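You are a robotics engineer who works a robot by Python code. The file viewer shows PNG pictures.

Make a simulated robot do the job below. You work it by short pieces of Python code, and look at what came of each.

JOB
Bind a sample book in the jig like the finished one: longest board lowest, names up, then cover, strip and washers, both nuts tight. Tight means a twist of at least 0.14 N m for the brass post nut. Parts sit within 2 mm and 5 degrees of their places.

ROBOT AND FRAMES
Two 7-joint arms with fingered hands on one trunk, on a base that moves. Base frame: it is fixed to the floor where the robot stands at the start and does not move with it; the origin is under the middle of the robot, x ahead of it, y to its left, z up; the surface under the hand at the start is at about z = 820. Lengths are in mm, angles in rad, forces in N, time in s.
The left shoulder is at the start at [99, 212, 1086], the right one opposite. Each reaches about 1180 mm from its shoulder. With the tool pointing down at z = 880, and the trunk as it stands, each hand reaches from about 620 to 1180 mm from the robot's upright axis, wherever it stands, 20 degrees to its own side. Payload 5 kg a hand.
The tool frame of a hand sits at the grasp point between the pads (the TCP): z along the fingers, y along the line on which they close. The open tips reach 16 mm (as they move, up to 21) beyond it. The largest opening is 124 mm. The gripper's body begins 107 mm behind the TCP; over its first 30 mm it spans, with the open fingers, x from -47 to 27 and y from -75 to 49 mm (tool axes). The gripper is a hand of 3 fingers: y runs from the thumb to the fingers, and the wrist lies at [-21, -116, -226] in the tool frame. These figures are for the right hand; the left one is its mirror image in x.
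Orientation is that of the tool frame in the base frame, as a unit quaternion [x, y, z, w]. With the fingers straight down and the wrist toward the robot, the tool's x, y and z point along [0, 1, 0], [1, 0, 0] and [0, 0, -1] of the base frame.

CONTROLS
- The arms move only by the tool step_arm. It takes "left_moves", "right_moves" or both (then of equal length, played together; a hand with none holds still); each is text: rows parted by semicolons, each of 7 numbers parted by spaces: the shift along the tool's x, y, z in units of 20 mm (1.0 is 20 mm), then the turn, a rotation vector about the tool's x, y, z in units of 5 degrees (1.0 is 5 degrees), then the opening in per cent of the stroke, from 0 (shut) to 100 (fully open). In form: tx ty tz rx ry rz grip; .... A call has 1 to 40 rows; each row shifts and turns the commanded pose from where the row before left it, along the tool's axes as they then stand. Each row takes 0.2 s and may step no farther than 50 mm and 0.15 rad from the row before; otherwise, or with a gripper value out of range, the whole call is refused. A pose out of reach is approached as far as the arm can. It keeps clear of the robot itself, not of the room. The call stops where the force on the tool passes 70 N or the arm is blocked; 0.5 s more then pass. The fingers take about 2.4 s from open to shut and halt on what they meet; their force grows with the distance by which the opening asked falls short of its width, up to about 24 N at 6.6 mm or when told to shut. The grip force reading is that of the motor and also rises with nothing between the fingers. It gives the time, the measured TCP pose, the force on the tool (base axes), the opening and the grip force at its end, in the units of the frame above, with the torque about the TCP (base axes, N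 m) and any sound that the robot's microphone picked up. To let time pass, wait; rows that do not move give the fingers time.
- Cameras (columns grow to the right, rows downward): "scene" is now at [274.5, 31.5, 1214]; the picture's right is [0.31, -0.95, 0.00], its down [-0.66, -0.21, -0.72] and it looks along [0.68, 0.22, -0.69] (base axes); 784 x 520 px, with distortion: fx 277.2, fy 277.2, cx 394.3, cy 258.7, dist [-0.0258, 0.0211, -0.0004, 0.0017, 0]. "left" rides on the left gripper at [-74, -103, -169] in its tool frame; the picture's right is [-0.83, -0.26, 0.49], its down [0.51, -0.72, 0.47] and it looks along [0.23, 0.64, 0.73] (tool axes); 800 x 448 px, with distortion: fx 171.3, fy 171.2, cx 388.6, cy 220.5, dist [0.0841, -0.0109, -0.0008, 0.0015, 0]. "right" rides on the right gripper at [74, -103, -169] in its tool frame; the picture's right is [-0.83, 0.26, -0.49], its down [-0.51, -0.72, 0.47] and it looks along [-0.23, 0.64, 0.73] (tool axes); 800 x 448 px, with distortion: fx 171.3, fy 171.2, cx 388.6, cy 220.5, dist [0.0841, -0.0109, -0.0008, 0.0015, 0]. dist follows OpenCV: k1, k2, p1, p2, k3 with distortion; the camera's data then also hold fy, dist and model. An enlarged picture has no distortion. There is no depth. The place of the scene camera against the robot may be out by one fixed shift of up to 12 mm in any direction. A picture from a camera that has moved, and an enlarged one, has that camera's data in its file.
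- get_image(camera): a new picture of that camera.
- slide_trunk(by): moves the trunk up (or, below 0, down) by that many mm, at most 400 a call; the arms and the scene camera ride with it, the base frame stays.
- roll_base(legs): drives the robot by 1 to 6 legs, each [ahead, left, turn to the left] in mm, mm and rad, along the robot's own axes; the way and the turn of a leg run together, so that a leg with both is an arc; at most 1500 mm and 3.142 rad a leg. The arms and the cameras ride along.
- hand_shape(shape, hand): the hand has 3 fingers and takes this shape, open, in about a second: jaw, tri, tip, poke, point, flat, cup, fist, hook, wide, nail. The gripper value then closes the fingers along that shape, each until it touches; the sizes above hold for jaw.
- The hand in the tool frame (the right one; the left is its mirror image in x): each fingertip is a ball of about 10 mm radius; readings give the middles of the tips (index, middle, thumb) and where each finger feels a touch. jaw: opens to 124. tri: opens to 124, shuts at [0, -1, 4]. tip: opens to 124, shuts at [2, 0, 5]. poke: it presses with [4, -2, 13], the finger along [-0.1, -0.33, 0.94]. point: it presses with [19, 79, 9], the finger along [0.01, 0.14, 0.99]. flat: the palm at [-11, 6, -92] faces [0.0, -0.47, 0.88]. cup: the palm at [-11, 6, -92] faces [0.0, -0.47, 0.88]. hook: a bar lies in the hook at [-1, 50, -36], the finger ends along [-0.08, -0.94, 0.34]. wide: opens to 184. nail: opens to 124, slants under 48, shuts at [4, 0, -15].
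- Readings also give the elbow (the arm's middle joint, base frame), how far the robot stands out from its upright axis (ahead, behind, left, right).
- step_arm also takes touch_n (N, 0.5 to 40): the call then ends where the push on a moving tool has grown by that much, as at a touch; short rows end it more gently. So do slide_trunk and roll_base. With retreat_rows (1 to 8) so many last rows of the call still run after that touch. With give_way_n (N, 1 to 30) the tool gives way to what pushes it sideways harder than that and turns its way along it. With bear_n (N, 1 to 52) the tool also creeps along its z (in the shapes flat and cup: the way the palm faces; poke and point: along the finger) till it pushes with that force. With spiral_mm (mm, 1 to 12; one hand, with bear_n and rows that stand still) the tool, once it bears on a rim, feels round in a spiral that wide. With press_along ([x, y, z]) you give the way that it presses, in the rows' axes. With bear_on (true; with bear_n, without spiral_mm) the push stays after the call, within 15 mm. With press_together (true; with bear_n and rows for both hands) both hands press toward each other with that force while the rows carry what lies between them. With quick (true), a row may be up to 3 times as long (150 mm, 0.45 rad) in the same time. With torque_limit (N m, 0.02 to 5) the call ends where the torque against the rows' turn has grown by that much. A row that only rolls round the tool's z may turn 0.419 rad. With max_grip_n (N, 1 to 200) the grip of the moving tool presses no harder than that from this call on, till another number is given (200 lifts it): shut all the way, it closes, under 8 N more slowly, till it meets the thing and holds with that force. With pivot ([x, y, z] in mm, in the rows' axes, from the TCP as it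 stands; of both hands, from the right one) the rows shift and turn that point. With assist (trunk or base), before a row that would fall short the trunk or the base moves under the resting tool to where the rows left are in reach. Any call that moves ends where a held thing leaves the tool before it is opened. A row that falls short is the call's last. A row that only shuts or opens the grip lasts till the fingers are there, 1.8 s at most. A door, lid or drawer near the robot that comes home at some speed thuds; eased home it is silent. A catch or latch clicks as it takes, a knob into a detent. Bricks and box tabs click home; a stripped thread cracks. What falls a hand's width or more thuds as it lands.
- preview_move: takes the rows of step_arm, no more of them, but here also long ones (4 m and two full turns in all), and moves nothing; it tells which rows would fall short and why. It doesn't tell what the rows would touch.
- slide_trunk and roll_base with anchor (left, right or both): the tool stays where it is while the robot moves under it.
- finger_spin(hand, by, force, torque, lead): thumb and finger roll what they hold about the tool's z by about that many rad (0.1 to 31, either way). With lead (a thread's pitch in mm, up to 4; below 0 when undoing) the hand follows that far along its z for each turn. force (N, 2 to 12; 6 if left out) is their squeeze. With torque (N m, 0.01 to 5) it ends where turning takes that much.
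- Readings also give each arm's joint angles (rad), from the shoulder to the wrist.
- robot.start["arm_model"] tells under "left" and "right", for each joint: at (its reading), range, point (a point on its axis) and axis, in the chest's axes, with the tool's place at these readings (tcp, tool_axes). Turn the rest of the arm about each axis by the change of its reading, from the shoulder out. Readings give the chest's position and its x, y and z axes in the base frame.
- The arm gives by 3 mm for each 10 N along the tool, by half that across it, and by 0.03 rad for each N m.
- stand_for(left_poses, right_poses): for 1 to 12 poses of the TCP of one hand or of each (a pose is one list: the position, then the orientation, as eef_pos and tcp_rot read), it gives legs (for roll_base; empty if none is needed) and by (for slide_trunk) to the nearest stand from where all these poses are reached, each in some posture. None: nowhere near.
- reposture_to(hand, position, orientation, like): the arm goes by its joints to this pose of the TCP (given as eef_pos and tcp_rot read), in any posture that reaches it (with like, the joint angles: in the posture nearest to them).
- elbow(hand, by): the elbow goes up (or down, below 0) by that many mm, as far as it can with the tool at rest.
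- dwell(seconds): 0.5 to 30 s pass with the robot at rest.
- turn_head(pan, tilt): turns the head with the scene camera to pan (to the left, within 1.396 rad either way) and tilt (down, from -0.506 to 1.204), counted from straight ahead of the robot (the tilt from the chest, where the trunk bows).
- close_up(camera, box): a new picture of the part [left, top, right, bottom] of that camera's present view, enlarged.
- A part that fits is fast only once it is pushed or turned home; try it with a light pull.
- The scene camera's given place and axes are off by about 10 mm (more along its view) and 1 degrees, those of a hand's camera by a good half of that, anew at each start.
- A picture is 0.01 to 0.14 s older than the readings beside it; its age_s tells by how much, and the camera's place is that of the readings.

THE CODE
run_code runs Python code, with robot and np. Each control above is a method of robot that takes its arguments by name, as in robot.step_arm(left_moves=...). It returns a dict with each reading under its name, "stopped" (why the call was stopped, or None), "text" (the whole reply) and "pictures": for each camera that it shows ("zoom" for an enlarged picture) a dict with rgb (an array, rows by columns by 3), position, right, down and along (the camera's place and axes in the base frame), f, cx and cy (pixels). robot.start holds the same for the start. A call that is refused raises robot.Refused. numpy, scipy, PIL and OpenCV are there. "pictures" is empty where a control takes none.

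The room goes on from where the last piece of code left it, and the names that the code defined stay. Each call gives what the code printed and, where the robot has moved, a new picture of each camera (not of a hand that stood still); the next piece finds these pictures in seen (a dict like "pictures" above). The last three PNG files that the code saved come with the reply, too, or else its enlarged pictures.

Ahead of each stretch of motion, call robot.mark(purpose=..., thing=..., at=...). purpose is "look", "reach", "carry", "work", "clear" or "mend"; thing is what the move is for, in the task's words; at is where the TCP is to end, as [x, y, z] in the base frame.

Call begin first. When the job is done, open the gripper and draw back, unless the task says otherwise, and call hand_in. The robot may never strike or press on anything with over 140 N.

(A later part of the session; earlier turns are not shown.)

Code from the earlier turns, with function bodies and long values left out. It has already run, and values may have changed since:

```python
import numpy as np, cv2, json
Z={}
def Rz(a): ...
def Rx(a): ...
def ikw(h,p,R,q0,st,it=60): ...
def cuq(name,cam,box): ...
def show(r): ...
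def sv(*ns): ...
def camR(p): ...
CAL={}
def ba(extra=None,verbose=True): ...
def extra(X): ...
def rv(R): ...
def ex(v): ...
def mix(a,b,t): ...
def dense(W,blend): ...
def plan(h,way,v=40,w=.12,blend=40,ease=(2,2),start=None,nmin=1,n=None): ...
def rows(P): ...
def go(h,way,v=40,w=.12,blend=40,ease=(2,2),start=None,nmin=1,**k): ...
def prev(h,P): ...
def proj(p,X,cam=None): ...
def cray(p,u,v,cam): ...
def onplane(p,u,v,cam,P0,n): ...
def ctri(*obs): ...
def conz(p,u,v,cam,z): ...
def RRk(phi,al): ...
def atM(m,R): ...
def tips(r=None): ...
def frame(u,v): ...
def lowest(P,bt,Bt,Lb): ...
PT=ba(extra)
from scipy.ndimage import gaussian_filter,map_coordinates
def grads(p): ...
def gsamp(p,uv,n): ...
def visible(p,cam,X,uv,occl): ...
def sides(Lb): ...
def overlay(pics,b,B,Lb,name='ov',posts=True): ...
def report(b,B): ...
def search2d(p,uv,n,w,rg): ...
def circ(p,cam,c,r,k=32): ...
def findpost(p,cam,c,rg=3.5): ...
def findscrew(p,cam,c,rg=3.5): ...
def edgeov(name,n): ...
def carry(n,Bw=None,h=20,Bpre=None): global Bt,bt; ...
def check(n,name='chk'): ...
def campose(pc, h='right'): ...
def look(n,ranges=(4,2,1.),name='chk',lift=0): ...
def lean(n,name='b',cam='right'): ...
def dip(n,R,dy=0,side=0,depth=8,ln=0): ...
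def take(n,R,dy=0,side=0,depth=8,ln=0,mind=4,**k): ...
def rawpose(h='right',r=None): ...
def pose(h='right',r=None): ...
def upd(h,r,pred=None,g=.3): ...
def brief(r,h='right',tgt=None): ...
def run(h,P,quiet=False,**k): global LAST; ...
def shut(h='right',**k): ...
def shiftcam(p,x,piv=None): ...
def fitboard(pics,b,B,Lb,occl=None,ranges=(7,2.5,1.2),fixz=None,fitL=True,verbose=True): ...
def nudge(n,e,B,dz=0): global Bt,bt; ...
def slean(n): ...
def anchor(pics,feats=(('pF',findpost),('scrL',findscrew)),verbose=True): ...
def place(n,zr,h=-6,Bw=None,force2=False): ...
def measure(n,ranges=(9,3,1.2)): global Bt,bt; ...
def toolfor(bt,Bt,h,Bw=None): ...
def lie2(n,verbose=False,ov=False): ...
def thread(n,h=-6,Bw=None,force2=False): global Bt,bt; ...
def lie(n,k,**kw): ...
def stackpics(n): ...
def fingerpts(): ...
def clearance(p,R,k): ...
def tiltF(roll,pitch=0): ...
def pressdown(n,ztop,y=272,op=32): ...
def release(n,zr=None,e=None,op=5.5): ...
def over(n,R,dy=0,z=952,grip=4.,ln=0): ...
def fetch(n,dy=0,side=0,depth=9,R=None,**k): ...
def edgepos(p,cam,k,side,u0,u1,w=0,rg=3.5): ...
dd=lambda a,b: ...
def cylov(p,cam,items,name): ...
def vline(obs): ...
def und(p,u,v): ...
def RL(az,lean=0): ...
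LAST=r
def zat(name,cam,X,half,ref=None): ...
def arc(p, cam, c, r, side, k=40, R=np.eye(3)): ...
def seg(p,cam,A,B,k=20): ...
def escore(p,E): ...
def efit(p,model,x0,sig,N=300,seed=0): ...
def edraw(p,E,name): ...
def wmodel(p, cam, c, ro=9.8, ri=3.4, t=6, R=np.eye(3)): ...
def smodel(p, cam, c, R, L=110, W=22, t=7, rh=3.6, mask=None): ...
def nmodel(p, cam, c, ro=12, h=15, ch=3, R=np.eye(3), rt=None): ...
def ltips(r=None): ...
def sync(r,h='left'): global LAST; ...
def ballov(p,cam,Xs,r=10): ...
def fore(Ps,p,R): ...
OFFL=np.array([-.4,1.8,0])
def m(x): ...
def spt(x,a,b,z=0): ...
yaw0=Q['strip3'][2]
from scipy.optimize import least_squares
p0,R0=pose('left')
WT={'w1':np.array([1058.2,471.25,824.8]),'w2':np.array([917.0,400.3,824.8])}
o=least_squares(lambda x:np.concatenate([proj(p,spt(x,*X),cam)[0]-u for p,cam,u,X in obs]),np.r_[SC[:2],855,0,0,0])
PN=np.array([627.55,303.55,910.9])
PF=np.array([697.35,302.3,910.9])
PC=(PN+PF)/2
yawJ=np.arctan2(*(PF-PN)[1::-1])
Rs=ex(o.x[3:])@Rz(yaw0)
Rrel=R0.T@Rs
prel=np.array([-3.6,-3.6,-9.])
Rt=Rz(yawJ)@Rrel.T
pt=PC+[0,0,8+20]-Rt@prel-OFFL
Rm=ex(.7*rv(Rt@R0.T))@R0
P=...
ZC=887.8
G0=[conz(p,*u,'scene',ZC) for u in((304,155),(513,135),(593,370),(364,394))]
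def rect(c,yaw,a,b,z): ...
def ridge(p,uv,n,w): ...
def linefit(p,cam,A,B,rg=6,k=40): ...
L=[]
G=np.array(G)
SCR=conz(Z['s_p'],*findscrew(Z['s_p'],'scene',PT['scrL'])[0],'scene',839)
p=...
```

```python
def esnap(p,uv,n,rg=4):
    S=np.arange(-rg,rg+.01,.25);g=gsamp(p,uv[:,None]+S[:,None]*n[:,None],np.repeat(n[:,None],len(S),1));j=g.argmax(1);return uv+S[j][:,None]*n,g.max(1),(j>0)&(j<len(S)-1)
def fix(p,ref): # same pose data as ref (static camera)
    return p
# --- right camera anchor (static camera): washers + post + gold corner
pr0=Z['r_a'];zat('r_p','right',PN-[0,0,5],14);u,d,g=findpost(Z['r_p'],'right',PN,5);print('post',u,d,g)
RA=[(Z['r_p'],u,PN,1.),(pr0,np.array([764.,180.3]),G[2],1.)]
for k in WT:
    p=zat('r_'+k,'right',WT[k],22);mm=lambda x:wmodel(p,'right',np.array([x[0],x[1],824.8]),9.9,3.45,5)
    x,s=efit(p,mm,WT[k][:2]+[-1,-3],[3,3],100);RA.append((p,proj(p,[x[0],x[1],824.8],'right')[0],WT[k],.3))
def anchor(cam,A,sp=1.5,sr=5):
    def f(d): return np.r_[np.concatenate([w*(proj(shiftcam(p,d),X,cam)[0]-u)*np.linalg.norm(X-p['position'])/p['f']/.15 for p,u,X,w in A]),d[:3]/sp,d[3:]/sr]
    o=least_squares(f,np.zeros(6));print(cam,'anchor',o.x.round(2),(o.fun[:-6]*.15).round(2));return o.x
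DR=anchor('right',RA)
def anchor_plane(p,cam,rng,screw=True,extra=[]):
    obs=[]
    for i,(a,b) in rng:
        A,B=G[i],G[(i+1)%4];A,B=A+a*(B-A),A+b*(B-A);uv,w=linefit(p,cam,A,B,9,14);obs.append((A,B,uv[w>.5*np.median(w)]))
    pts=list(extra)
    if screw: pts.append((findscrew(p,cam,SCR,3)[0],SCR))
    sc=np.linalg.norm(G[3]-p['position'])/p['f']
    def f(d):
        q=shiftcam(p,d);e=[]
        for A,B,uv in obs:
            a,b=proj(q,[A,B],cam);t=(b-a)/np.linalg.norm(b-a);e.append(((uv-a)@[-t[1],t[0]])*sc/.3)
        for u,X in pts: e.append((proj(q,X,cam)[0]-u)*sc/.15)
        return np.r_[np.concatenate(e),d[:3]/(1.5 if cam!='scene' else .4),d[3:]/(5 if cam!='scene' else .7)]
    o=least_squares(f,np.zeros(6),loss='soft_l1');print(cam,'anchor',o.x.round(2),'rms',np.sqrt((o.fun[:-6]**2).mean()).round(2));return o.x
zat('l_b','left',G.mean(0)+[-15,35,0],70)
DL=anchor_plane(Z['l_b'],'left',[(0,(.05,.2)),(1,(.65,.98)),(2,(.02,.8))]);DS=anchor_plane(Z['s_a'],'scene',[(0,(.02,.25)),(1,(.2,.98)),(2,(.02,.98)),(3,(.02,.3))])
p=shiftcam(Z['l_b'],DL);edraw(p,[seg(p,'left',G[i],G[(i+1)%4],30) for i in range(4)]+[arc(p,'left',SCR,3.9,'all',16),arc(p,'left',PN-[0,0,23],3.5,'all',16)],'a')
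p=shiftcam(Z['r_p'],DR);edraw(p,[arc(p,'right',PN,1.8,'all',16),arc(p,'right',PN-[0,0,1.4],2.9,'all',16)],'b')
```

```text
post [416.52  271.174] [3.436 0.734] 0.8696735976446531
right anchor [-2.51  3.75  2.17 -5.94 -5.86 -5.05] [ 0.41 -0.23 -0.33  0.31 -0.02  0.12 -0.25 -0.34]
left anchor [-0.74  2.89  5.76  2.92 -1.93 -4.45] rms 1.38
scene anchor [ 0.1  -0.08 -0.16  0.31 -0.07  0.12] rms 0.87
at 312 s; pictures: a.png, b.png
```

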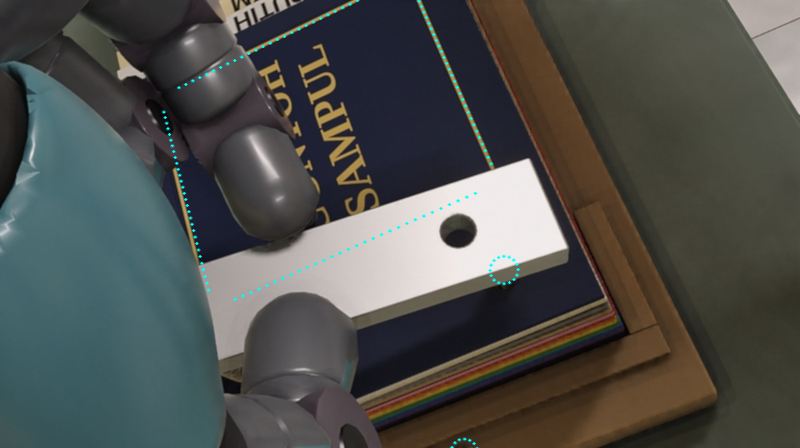

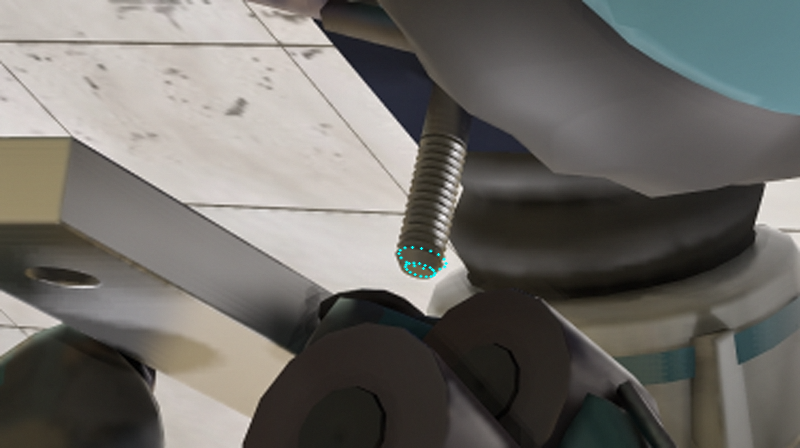

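```python
def lanchor(name='l_b'):
    ref=robot.get_image(camera='left')['pictures']['left'];uv=proj(ref,np.vstack([G[1:],SCR,PN+[-30,0,20]]),'left');lo,hi=uv.min(0)-8,uv.max(0)+8
    c=(lo+hi)/2;hw=max((hi-lo)[0]/2,(hi-lo)[1]/2*800/448);return cuq(name,'left',[c[0]-hw,c[1]-hw*.56,c[0]+hw,c[1]+hw*.56])
pl=lanchor();DL=anchor_plane(pl,'left',[(0,(.05,.2)),(1,(.65,.98)),(2,(.02,.8))])
def spose(x): return x[:3],Rz(yawJ)@ex(x[3:6])
def sT(x,a,b,z=0): c,R=spose(x);return c+R@np.array([a,b,z])
ps,pl2,pr=shiftcam(Z['s_a'],DS),shiftcam(Z['l_a'],DL),shiftcam(Z['r_a'],DR)
obs=[(ps,'scene',(384,459),(-55,11,0)),(ps,'scene',(476,453),(-55,-11,0)),(ps,'scene',(417.5,372),(-35,0,0)),(ps,'scene',(377,468),(-55,11,-8)),
(pl2,'left',(594,101),(-55,-11,0)),(pl2,'left',(630,185),(-55,11,0)),(pl2,'left',(526.5,168.5),(-35,0,0)),(pl2,'left',(630,198),(-55,11,-8)),
(pr,'right',(266,215),(55,11,0)),(pr,'right',(270.5,186),(55,11,-8)),(pr,'right',(341,185),(55,-11,-8)),(pr,'right',(336,216),(55,-11,0)),(pr,'right',(338,236.5),(35,0,0))]
o=least_squares(lambda x:np.concatenate([proj(p,sT(x,*X),cam)[0]-u for p,cam,u,X in obs]),np.r_[PC+[0,0,28],0,0,0]);print(o.x.round(3),o.fun.round(1))
XS=o.x;print('holes',(sT(XS,-35,0,-8)-PN).round(2),(sT(XS,35,0,-8)-PF).round(2),np.degrees(XS[3:]))
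for nm,p,cam in(('a',ps,'scene'),('b',pl2,'left'),('c',pr,'right')): edraw(p,smodel(p,cam,*spose(XS),110,22,8,3.5),nm)
```

```text
left anchor [-1.    3.56  6.53  3.5  -4.11 -6.45] rms 2.07
[664.162 303.562 937.911   0.034  -0.198  -0.026] [-4.3  2.7 -1.4  3.  -2.7  0.7 -3.9  1.  -2.  -2.8 -2.2 -2.8 -1.3 -2.8 -3.2 -2.7 -1.9  1.3 -0.3 -1.4  0.8 -1.   0.7  0.7  0.  -0.1]
holes [ 3.92  1.87 12.3 ] [ 2.67 -0.15 26.05] [  1.96  -11.361  -1.493]
at 312 s; pictures: a.png, b.png, c.png
```

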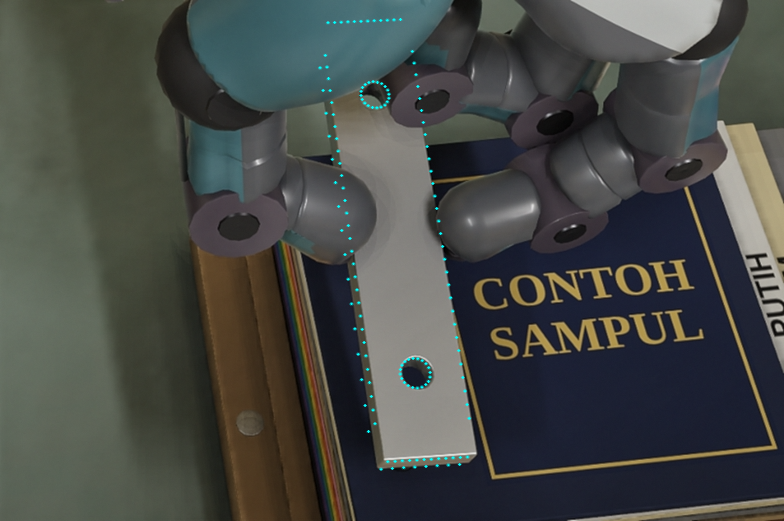

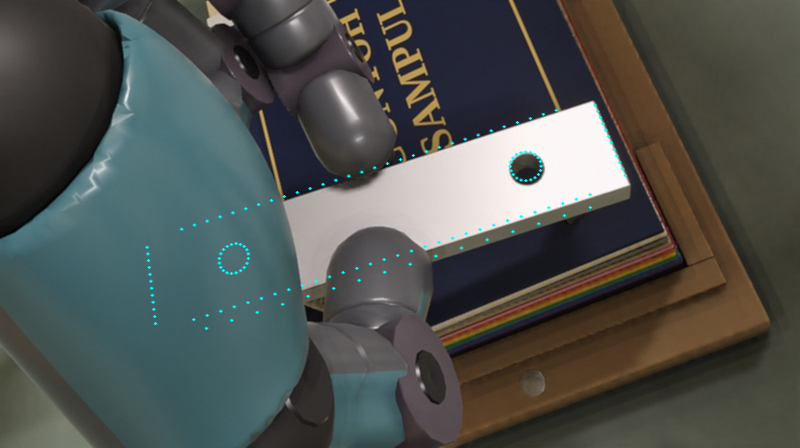

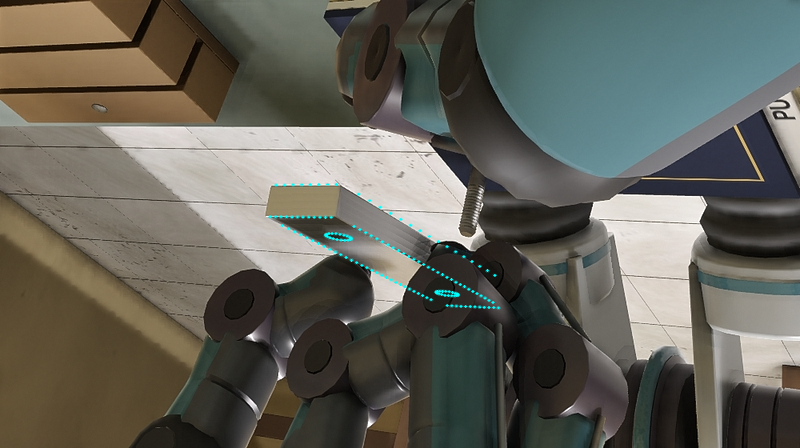

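```python
p=shiftcam(Z['l_b'],DL);edraw(p,[seg(p,'left',G[i],G[(i+1)%4],30) for i in range(4)]+[arc(p,'left',SCR,3.9,'all',16),arc(p,'left',PN-[0,0,23],3.5,'all',16)],'a')
zat('s_c','scene',np.array([625,290,870.]),48);zat('l_c','left',np.array([620,300,875.]),50);sv('s_c','l_c')
```

```text
at 312 s; pictures: a.png, s_c.png, l_c.png
```

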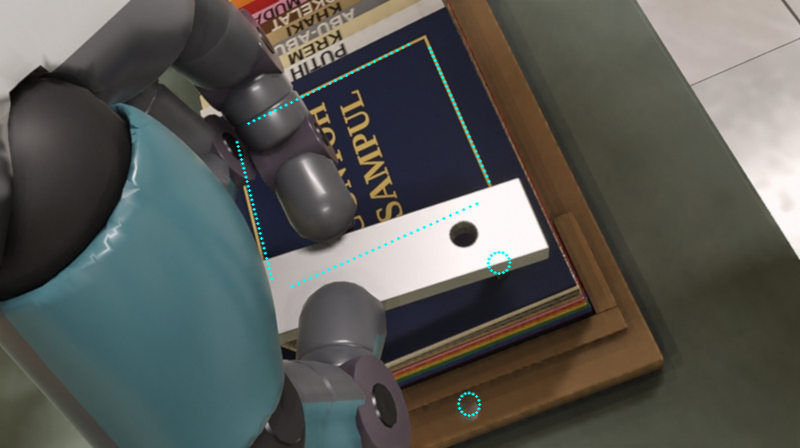

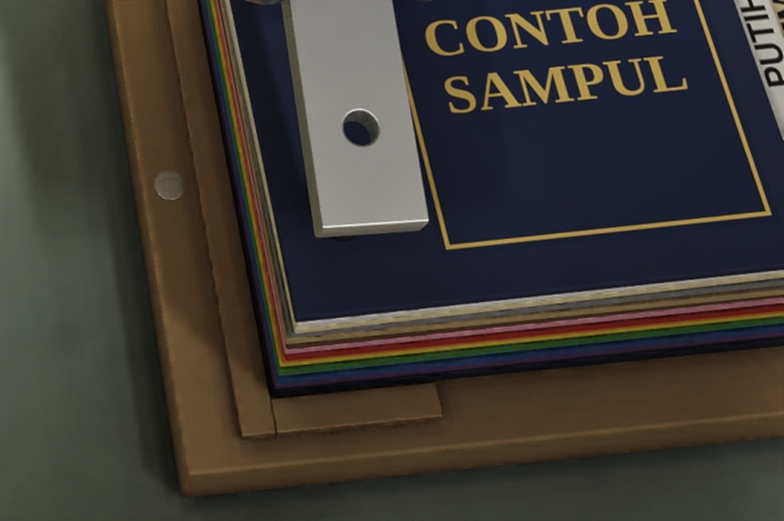

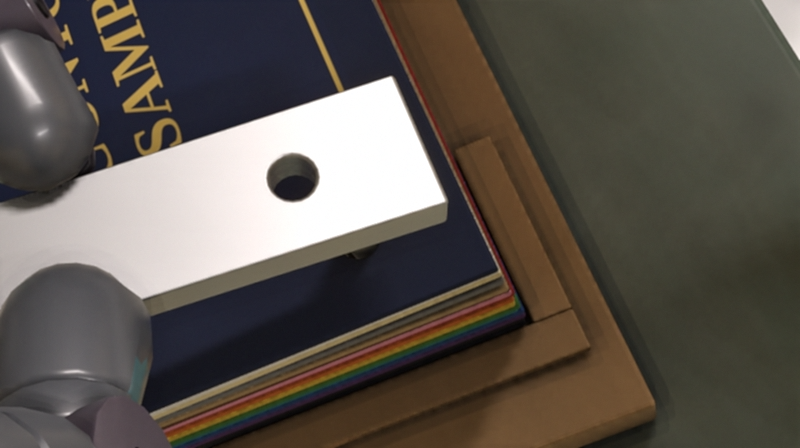

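```python
for nm in('s_a','s_c'): Z[nm+'_']=shiftcam(Z[nm],DS)
nat={'cov':[('s_c_','scene',(295,322)),('l_c','left',(500,268))],'rA':[('s_c_','scene',(241,436)),('l_c','left',(589,348))],'rJ':[('s_c_','scene',(274,433)),('l_c','left',(571,308))],
'rB':[('s_c_','scene',(441,416)),('l_c','left',(489,136))],'g2':[('s_c_','scene',(770,212.5)),('l_b','left',(426,37)),('r_a','right',(764,180.3))],
'scr':[('s_c_','scene',tuple(findscrew(Z['s_c_'],'scene',SCR)[0])),('l_a','left',tuple(findscrew(shiftcam(Z['l_a'],DL),'left',SCR)[0]))],
'pN':[('s_p','scene',tuple(findpost(Z['s_p'],'scene',PN)[0])),('r_p','right',tuple(RA[0][1]))]}
X0={'cov':[607,318,887.8],'rA':[598,326,845],'rJ':[598,318,845],'rB':[598,275,845],'g2':G[2],'scr':SCR,'pN':PN};keys=list(X0)
sob=[('s_c_','scene',(322,226.5),(-55,11,0)),('s_c_','scene',(428,219.5),(-55,-11,0)),('s_c_','scene',(315,237),(-55,11,-8)),('s_c_','scene',(361,127),(-35,0,0)),
('l_c','left',(447,202),(-55,11,0)),('l_c','left',(392,75.5),(-55,-11,0)),('l_c','left',(447,221),(-55,11,-8)),('l_c','left',(293,177),(-35,0,0))]+[('r_a',c,u,X) for p_,c,u,X in obs if c=='right']+[('s_a_','scene',(373,96),(35,0,0))]
def res(x):
    xs,dl,dr=x[:6],x[6:12],x[12:18];XX=dict(zip(keys,x[18:].reshape(-1,3)));e=[];C={}
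    def cam_(nm,cam):
        if nm not in C: C[nm]=Z[nm] if cam=='scene' else shiftcam(Z[nm],dl if cam=='left' else dr)
        return C[nm]
    def E(p,cam,X,u,s): return (proj(p,X,cam)[0]-u)*np.linalg.norm(X-p['position'])/p['f']/s
    for k in keys:
        for nm,cam,u in nat[k]: e.append(E(cam_(nm,cam),cam,XX[k],u,.2 if k[0]!='r' else .35))
    for nm,cam,u,X in sob: e.append(E(cam_(nm,cam),cam,sT(xs,*X),u,.2))
    for p,u,X,w in RA[2:]: e.append(E(shiftcam(p,dr),'right',X,u,.8))
    e.append([(XX['cov'][2]-XX['g2'][2])/.3,(XX['g2'][2]-887.8)/1.,(XX['rA'][2]-XX['rJ'][2])/.2,(XX['rA'][2]-XX['rB'][2])/.2,(XX['scr'][2]-839)/.7,(XX['pN'][2]-910.9)/.5])
    e+=[dl[:3]/4,dl[3:]/8,dr[:3]/2,dr[3:]/5];return np.concatenate(e)
o=least_squares(res,np.r_[XS,DL,DR,np.concatenate([X0[k] for k in keys])],loss='soft_l1');x=o.x
print(np.round(o.fun,1));print('strip',x[:6].round(3),'DL',x[6:12].round(2),'DR',x[12:18].round(2));XX=dict(zip(keys,x[18:].reshape(-1,3)));print({k:v.round(2).tolist() for k,v in XX.items()})
XS=x[:6];print('holes',(sT(XS,-35,0,-8)-XX['pN']).round(2),(sT(XS,35,0,-8)-PF).round(2),np.degrees(XS[3:]))
p0,R0=pose('left');print('COM in tool',R0.T@(sT(XS,0,0,-4)-p0),p0)
```

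```text
[ 0.2 -0.9  0.9 -0.  -0.2 -0.1  0.1 -0.3  0.7 -0.1  0.2  0.6  0.6 -0.1  0.2  0.6  0.2  0.4 -0.4  0.4 -0.1  0.1 -1.   0.2 -0.3 -0.7 -0.2 -0.1  0.2  0.1  0.
  1.6  2.4  1.2 -0.8  0.1 -0.4 -0.7  0.4 -0.2  0.5 -1.  -0.3  0.4 -1.1  0.3 -2.2  1.3  0.3 -2.1  0.6 -1.5  0.2  0.4 -0.2  0.2 -0.  -1.6 -0.1  0.4  0.2 -0.1
 -0.3 -1.4 -0.  -0.   0.  -0.1 -0.1  0.3  1.   0.4 -0.   0.2  0.7  1.6 -0.3  0.3  0.2  0.1]
strip [664.393 303.416 937.778   0.04   -0.181  -0.016] DL [-0.5   1.09  3.99  2.87 -0.15  1.89] DR [ 1.48  3.14 -0.65  1.48  0.85  0.7 ]
{'cov': [607.65, 317.53, 886.33], 'rA': [598.85, 326.66, 841.64], 'rJ': [598.61, 318.79, 841.64], 'rB': [597.96, 280.28, 841.64], 'g2': [619.53, 209.17, 886.44], 'scr': [662.25, 332.09, 839.03], 'pN': [627.65, 303.6, 910.83]}
holes [ 3.79  1.39 12.78] [ 2.9   0.11 25.32] [  2.287 -10.396  -0.892]
COM in tool [-0.896 -5.866 -4.229] [665.659 298.428 928.7  ]
at 312 s; pictures: none, as the robot has not moved
```

```python
DL=x[6:12];DR=x[12:18];PN=XX['pN'].copy();PF=PN+[69.98*np.cos(yawJ),69.98*np.sin(yawJ),0];PC=(PN+PF)/2;SCR=XX['scr'].copy();ZC=886.4
oc=cray(Z['s_posts'],0,0,'scene')[0];G=np.array([oc+(g-oc)*(ZC-oc[2])/(g[2]-oc[2]) for g in G]);print(G.round(2),PN,PF)
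Rg=camR(Z['l_c']);CAL['c']['left']=CAL['c']['left']+.8*np.r_[Rg.T@DL[:3],Rg.T@DL[3:]];RREF={k:Z['r_a'][k].copy() for k in('position','right','down','along')};RREFV=Z['r_all']
def moveobj(c,R,c2,R2,h='left'):
    p0,R0=pose(h);dR=R2@R.T;return c2+dR@(p0-c),dR@R0
c,R=spose(XS);R2=Rz(yawJ)@ex(np.radians([0,-2.5,0]));c2=PN+[0,0,4]-R2@np.array([-35,0,-8])
pt,Rt=moveobj(c,R,c2,R2);print(pt-p0,np.degrees(rv(Rt@R0.T)))
P=plan('left',[(pt,Rt,0)],v=6,w=.04,ease=(1,1));prev('left',P)
r=run('left',P);ltips()
zat('s_a','scene',PC+[-12,-20,0],52);lanchor('l_b');zat('l_c','left',np.array([620,300,875.]),50);zat('r_a','right',PC+[0,0,10],45);sv('s_a','l_c','r_a')
```

```text
[[705.69 280.77 886.4 ]
 [705.12 208.97 886.4 ]
 [619.62 209.6  886.4 ]
 [620.16 281.4  886.4 ]] [627.651 303.596 910.829] [697.62  302.343 910.829]
[ -3.307  -0.772 -13.33 ] [-2.163  7.937  0.842]
every row is in reach
left fingertips at the last pose, as now bent (base frame): [[661.0, 281.0, 927.0], [693.0, 295.0, 977.0], [663.0, 316.0, 932.0]]
t=313.1 p=[662.4 297.8 914. ] F=[0.1, 0.3, -0.6] T=[-0.03, 0.0, 0.02] open=13.4 gf=5.2 elbow=[638. 777. 941.] err=[ 0.   0.1 -1.4] [0. 0. 0.]
   left_touch: [[-0.1, 7.8, -6.0], -, [1.9, -14.2, -5.8]]
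tips tool [[-5.6, 14.6, -13.5], [13.7, -4.9, -68.9], [-3.2, -20.4, -15.5]] base [[660.9, 281.4, 927.6], [693.6, 296.0, 978.1], [662.8, 316.1, 933.1]]
at 313 s; pictures: scene, left, s_a.png, l_c.png, r_a.png
```

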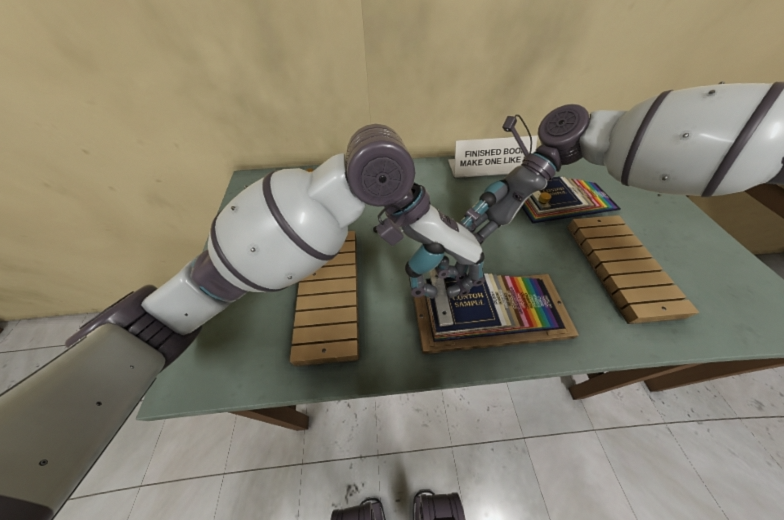

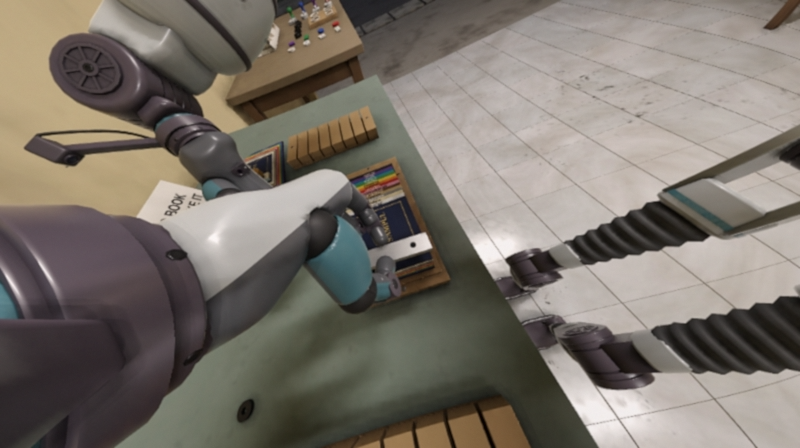

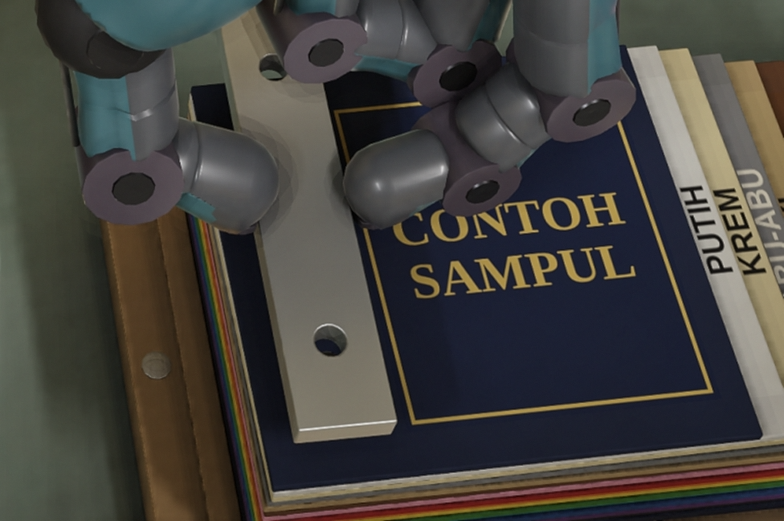

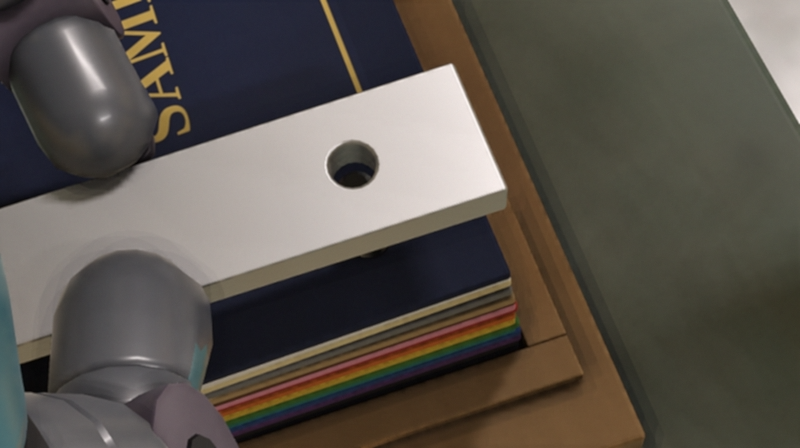

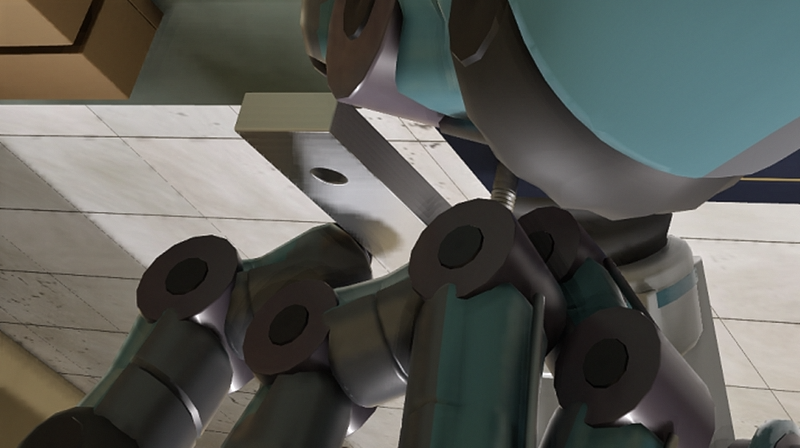

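```python
print(Z['r_a']['along'],RREF['along'],Z['r_p']['along'],Z['r_a']['position'],RREF['position'],Z['r_a']['cx'],Z['r_p']['cx'])
def rfix(p):
    q=dict(p);q.update(RREF);return shiftcam(q,DR)
DS=anchor_plane(Z['s_a'],'scene',[(0,(.02,.25)),(1,(.15,.98)),(2,(.02,.98)),(3,(.02,.5))])
DL=anchor_plane(Z['l_b'],'left',[(1,(.7,.98)),(2,(.02,.75))],extra=[])
p=shiftcam(Z['l_b'],DL);edraw(p,[seg(p,'left',G[i],G[(i+1)%4],30) for i in range(4)]+[arc(p,'left',SCR,3.9,'all',16)]+[arc(p,'left',XX[k],.5,'all',4) for k in('cov','rA','rJ','rB')],'a')
ps,pl2,pr=shiftcam(Z['s_a'],DS),shiftcam(Z['l_c'],DL),rfix(Z['r_a'])
print(proj(pl2,[XX[k] for k in('cov','rA','rJ')],'left'))
obs=[(ps,'scene',(299,429),(-55,11,0)),(ps,'scene',(396,421),(-55,-11,0)),(ps,'scene',(330,339.5),(-35,0,0)),(ps,'scene',(293,443),(-55,11,-8)),(ps,'scene',(274,67),(35,0,0)),
(pl2,'left',(452,64.5),(-55,-11,0)),(pl2,'left',(506,189),(-55,11,0)),(pl2,'left',(352,164),(-35,0,0)),(pl2,'left',(506,208),(-55,11,-8)),
(pr,'right',(234.5,129),(55,11,0)),(pr,'right',(246,93),(55,11,-8)),(pr,'right',(339,94),(55,-11,-8)),(pr,'right',(330,132),(55,-11,0)),(pr,'right',(328.5,175.5),(35,0,0))]
o=least_squares(lambda x:np.concatenate([(proj(p,sT(x,*X),cam)[0]-u)*np.linalg.norm(PC-p['position'])/p['f'] for p,cam,u,X in obs]),np.r_[PC+[0,0,14],0,0,0]);print(o.x.round(3),o.fun.round(1))
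XS=o.x;print('holes',(sT(XS,-35,0,-8)-PN).round(2),(sT(XS,35,0,-8)-PF).round(2),np.degrees(XS[3:]))
for nm,p,cam in(('b',ps,'scene'),('c',pl2,'left')): edraw(p,smodel(p,cam,*spose(XS),110,22,8,3.5)+[arc(p,cam,c,1.8,'all',12) for c in(PN,PF)],nm)
```

```text
[-0.567  0.468 -0.678] [-0.567  0.468 -0.678] [-0.567  0.468 -0.678] [ 940.9  126.4 1046.6] [ 940.8  126.4 1046.6] 432.1 307.7
scene anchor [ 0.06  0.17  0.01  0.26 -0.1   0.08] rms 0.08
left anchor [ 0.55 -0.81 -1.66 -0.4  -1.89 -1.84] rms 0.07
[[513.838 272.118]
 [582.787 373.52 ]
 [566.253 333.696]]
[662.14  304.189 924.488  -0.007  -0.05   -0.004] [-0.4  0.4  0.3  0.1 -0.1 -0.  -0.1  0.1  0.  -0.3 -0.  -0.6  0.1  0.1 -0.4 -0.  -0.1  0.2 -0.4  0.3 -0.2 -0.4  0.4 -0.5 -0.1  0.1  0.2  0.4]
holes [-0.06  1.3   3.9 ] [-0.13  1.02  7.43] [-0.375 -2.89  -0.245]
at 313 s; pictures: a.png, b.png, c.png
```

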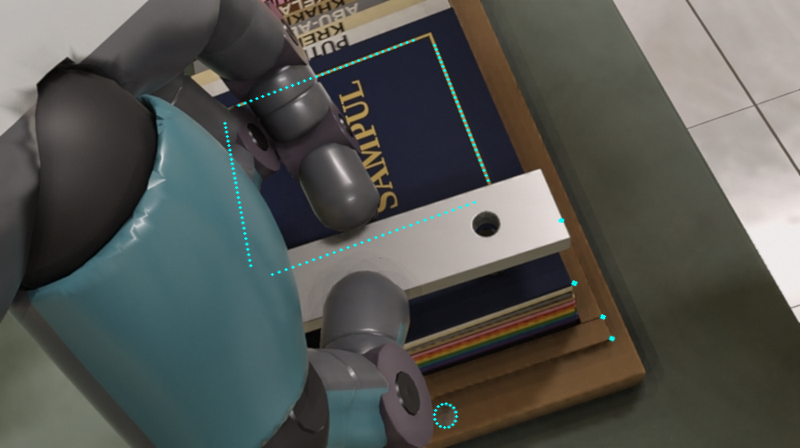

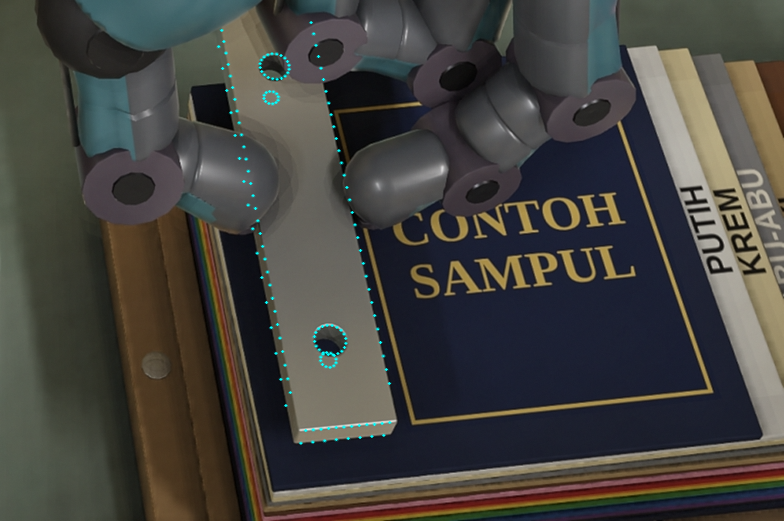

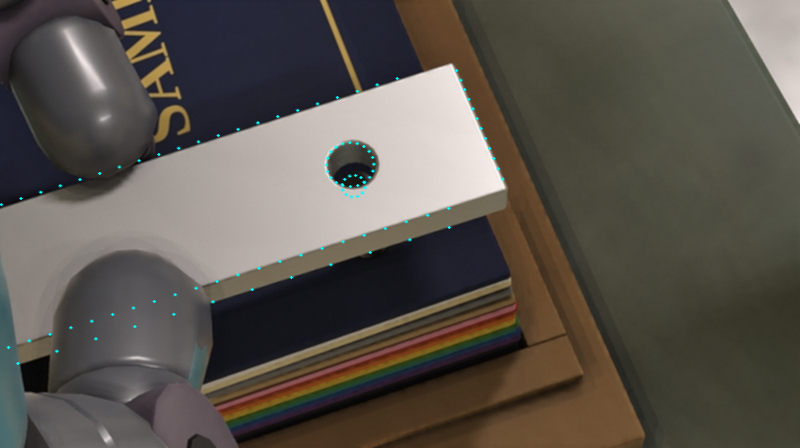

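```python
p0,R0=pose('left');d=np.array([0.05,-1.15,0]);Rt=ex(np.radians([0,0,.2]))@R0
dz=[.7,1.5,3,5,7,9,11.5,14.5,18,21.5,24.5,27,29,31]
P=[(p0,R0,0)]+[(p0+d*min(1,(i+1)/1.)-[0,0,z],Rt,0) for i,z in enumerate(dz)]
r=run('left',P,touch_n=2.5);ltips();print(pose('left')[0]-p0)
zat('s_a','scene',PC+[-12,-20,-10],52);lanchor('l_b');zat('l_c','left',np.array([630,300,885.]),55);zat('r_a','right',PC+[0,0,0],45);sv('s_a','l_c','r_a')
```

```text
t=316.7 p=[663.8 295.2 883.6] F=[0.1, -0.2, -0.3] T=[0.01, 0.02, 0.02] open=13.4 gf=5.6 elbow=[627. 777. 931.] err=[ 1.4 -1.3 -0.4] [-0.002 -0.002 -0.003]
   left_touch: [[-0.8, 7.5, -7.0], -, [-0.8, -14.4, -6.0]]
   stopped in row 14 (left hand): the force on the tool changed by as much as was asked; the commanded pose now lies on the row's line, as far along as the tool got
tips tool [[-5.6, 14.6, -13.5], [13.7, -4.9, -68.9], [-3.2, -20.4, -15.5]] base [[662.4, 279.0, 896.3], [694.9, 293.6, 946.8], [664.2, 313.6, 901.7]]
[  1.433  -2.499 -31.359]
at 317 s; pictures: scene, left, s_a.png, l_c.png, r_a.png
```

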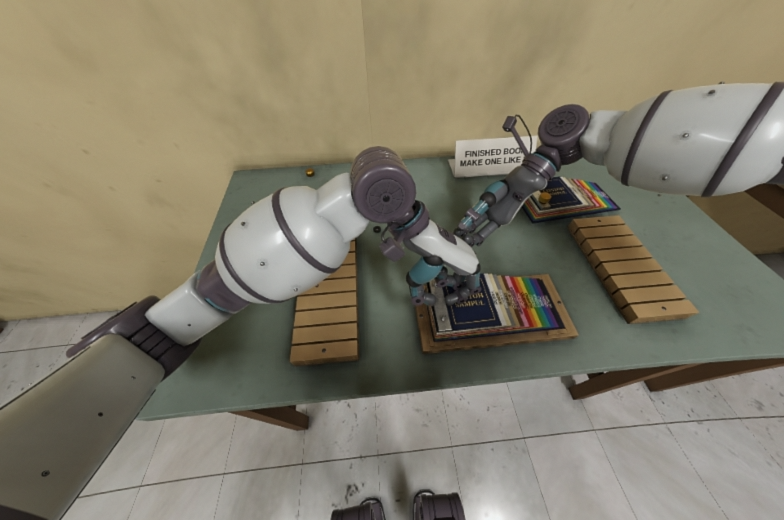

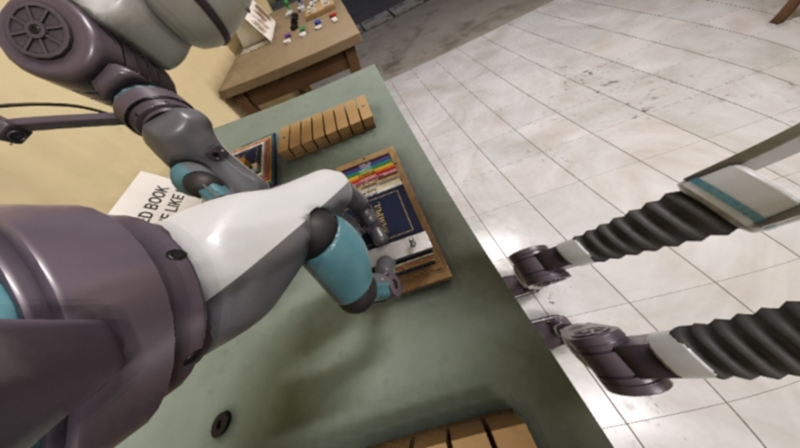

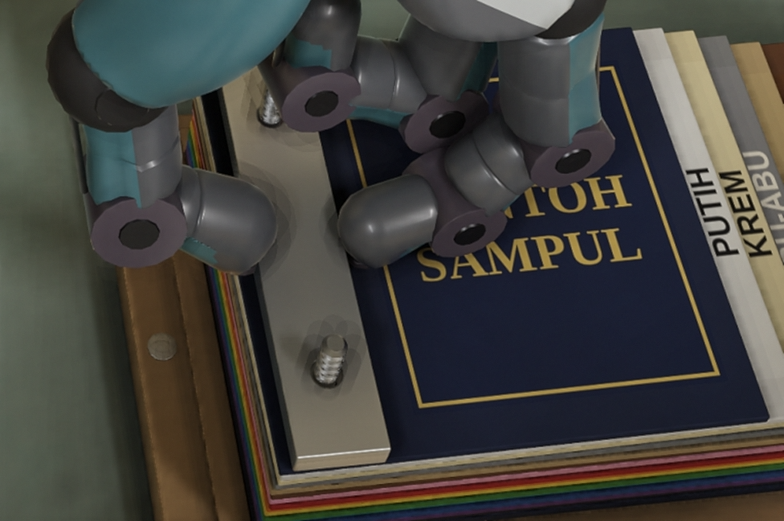

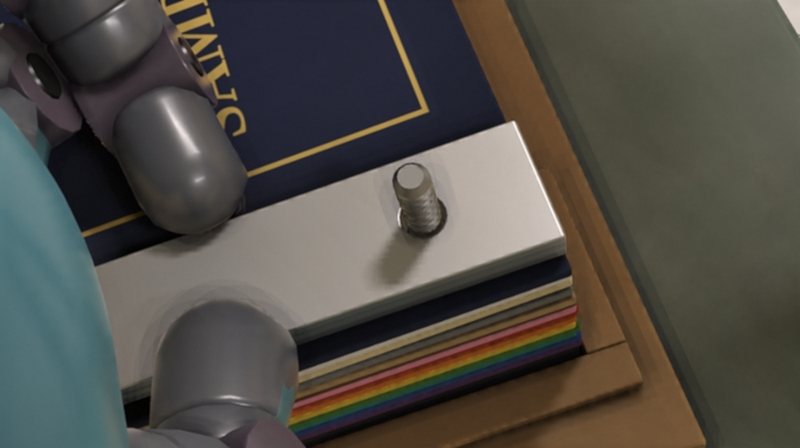

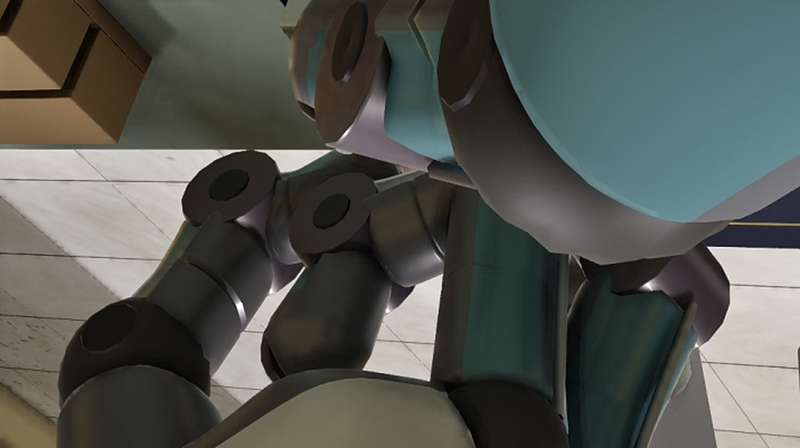

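```python
def RW(az,lean=0): return RL(az,lean)@Rx(np.radians(-2.2))
MID=np.array([-4.,-1.5,-8.])   # pinch centre in the tool frame
q=np.array(LAST['left_joint angles'])
for nm,X,azs in(('w2',[917,400,820],(-70,-80,-90)),('w1',[1058,471,820],(-60,-70,-80)),('n2',[1142,425,820],(-60,-70,-80)),('n1',[1168,585,820],(-65,-78))):
    for az in azs:
        q2,err,mg,Ps=ikw('left',X,RW(az),q,[0,0,0,0]);print(nm,az,q2.round(2),np.round(err,1),np.round(mg.min(),2))
p0,R0=pose('left');Rw=RW(-80);OFFL=np.array([-.6,1.6,0])
def over(c,R,z): t=c-R@MID-OFFL;t[2]=z;return t
tg=over(WT['w2'],Rw,830)
P=[(p0,R0,0),(p0,R0,23)]+plan('left',[(p0+[0,3,50],ex(.25*rv(Rw@R0.T))@R0,23),(np.array([790,390,935]),Rw,23),(tg+[0,0,25],Rw,23),(tg,Rw,23)],v=40,w=.1,blend=[20,22,60,20],ease=(3,3),start=(p0,R0))[1:]
P=[P[0]]+[(a,b,23) for a,b,c in P[1:]];print(len(P));prev('left',P)
```

```text
w2 -70 [ 1.37  0.59 -1.06  1.75  1.22 -1.07 -0.28] 0.0 0.77
w2 -80 [ 1.4   0.58 -1.07  1.68  1.37 -1.11 -0.51] 0.0 0.83
w2 -90 [ 1.43  0.56 -1.09  1.62  1.49 -1.17 -0.73] 0.0 0.84
w1 -60 [ 1.44  0.52 -0.96  1.39  1.27 -1.07 -0.43] 0.0 0.92
w1 -70 [ 1.46  0.5  -0.97  1.31  1.4  -1.13 -0.67] 0.0 0.88
w1 -80 [ 1.5   0.47 -0.98  1.22  1.52 -1.2  -0.89] 0.0 0.8
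n2 -60 [ 1.55  0.31 -0.96  1.02  1.29 -1.06 -0.59] 0.0 0.71
n2 -70 [ 1.58  0.27 -0.95  0.91  1.41 -1.14 -0.84] 0.0 0.67
n2 -80 [ 1.62  0.22 -0.94  0.77  1.5  -1.23 -1.08] 0.0 0.62
n1 -65 [ 1.57  0.39 -0.83  0.81  1.44 -1.2  -0.99] 0.0 0.78
n1 -78 [ 1.65  0.31 -0.83  0.59  1.52 -1.34 -1.3 ] 0.0 0.56
15
every row is in reach
left fingertips at the last pose, as now bent (base frame): [[917.0, 385.0, 845.0], [932.0, 409.0, 900.0], [914.0, 421.0, 846.0]]
at 317 s; pictures: scene
```

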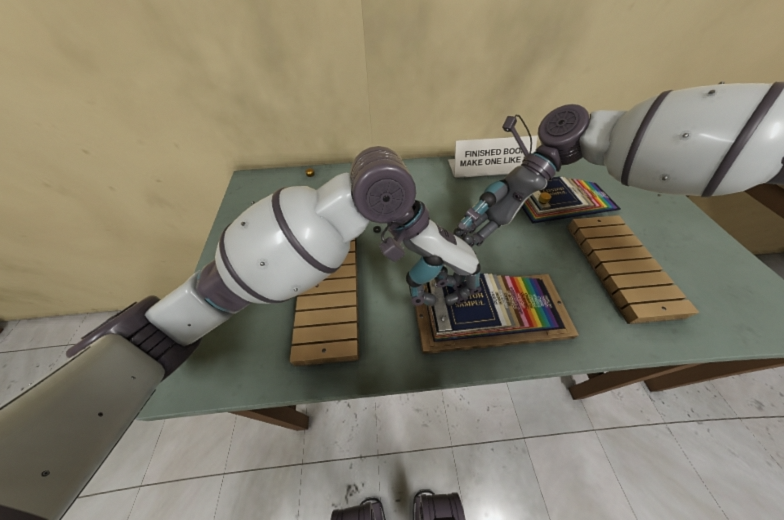

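```python
p=Z['s_parts2']
for z in(835,840,845): print(z,conz(p,531,427,'scene',z).round(1),conz(p,302,444,'scene',z).round(1))
print(conz(p,538,452,'scene',820))
Rw=RW(-88);tg=over(WT['w2'],Rw,830)
for t in([-4-13,-55,-25],[-4-13,-40,-15],[-20,-75,-70]): print((tg-[0,0,15]+Rw@np.array(t)).round())
```

```text
835 [906.3 456.2 835. ] [909.  579.1 835. ]
840 [901.8 455.7 840. ] [904.4 577.5 840. ]
845 [897.2 455.3 845. ] [899.9 575.8 845. ]
[901.042 454.377 820.   ]
[903. 452. 838.]
[903. 437. 828.]
[899. 474. 882.]
at 317 s; pictures: none, as the robot has not moved
```

```python
p0,R0=pose('left');Rw=RW(-108);tg=over(WT['w2'],Rw,830)
P=[(p0,R0,0),(p0,R0,23)]+[(a,b,23) for a,b,c in plan('left',[(p0+[0,3,50],ex(.2*rv(Rw@R0.T))@R0,0),(np.array([800,385,935]),Rw,0),(tg+[0,0,45],Rw,0),(tg,Rw,0)],v=40,w=.1,blend=[20,22,60,25],ease=(3,3))[1:]]
prev('left',P)
robot.mark(purpose='clear',thing='strip',at=(p0+[0,3,50]).round().tolist())
k=5;r=run('left',P[:k+1],quiet=True) if False else None
r=run('left',P[:2]);ltips()
robot.mark(purpose='reach',thing='washer',at=(tg-[0,0,15]).round().tolist())
P2_=[(pose('left')[0],pose('left')[1],23)]+P[2:];r=run('left',P2_);ltips()
def handview(c,zs=20,zl=45,zr=40):
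    p=zat('s_a','scene',c,zs);zat('l_a','left',c,zl)
    try: zat('r_a','right',c,zr)
    except Exception as e: Z['r_a']=None
    p0,R0=pose('left');T=np.array(LAST['left_fingertips'])[[0,2]]@R0.T+p0+OFFL;return T
T=handview(WT['w2']+[0,0,8])
edraw(Z['s_a'],ballov(Z['s_a'],'scene',T)+wmodel(Z['s_a'],'scene',WT['w2'],10,3.5,5),'a');p=rfix(Z['r_a']);edraw(p,ballov(p,'right',T)+wmodel(p,'right',WT['w2'],10,3.5,5),'b');p=Z['l_a'];edraw(p,ballov(p,'left',T)+wmodel(p,'left',WT['w2'],10,3.5,5),'c')
```

```text
every row is in reach
left fingertips at the last pose, as now bent (base frame): [[909.0, 386.0, 845.0], [934.0, 401.0, 900.0], [923.0, 420.0, 846.0]]
t=318.1 p=[663.8 295.2 883.6] F=[0.0, -0.1, 0.6] T=[0.03, 0.03, -0.01] open=28.9 gf=0.1 elbow=[627. 777. 931.] err=[0. 0. 0.] [0. 0. 0.]
   left_mean force: [0.27, -0.07, 0.21]
tips tool [[-4.7, 24.9, -14.2], [13.0, -4.0, -56.6], [-3.0, -26.1, -15.4]] base [[663.7, 268.7, 895.5], [691.0, 294.0, 935.0], [664.2, 319.3, 902.2]]
t=321.2 p=[921.  397.6 830.1] F=[0.4, 1.0, -0.5] T=[-0.02, -0.01, -0.02] open=28.9 gf=0.0 elbow=[648. 790. 963.] err=[0.2 1.9 0.1] [-0.002  0.002  0.005]
tips tool [[-4.7, 24.9, -14.2], [13.0, -4.0, -56.6], [-3.0, -26.1, -15.4]] base [[908.9, 374.6, 845.2], [935.2, 398.2, 886.4], [926.3, 422.6, 844.4]]
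at 321 s; pictures: scene, left, a.png, b.png, c.png
```

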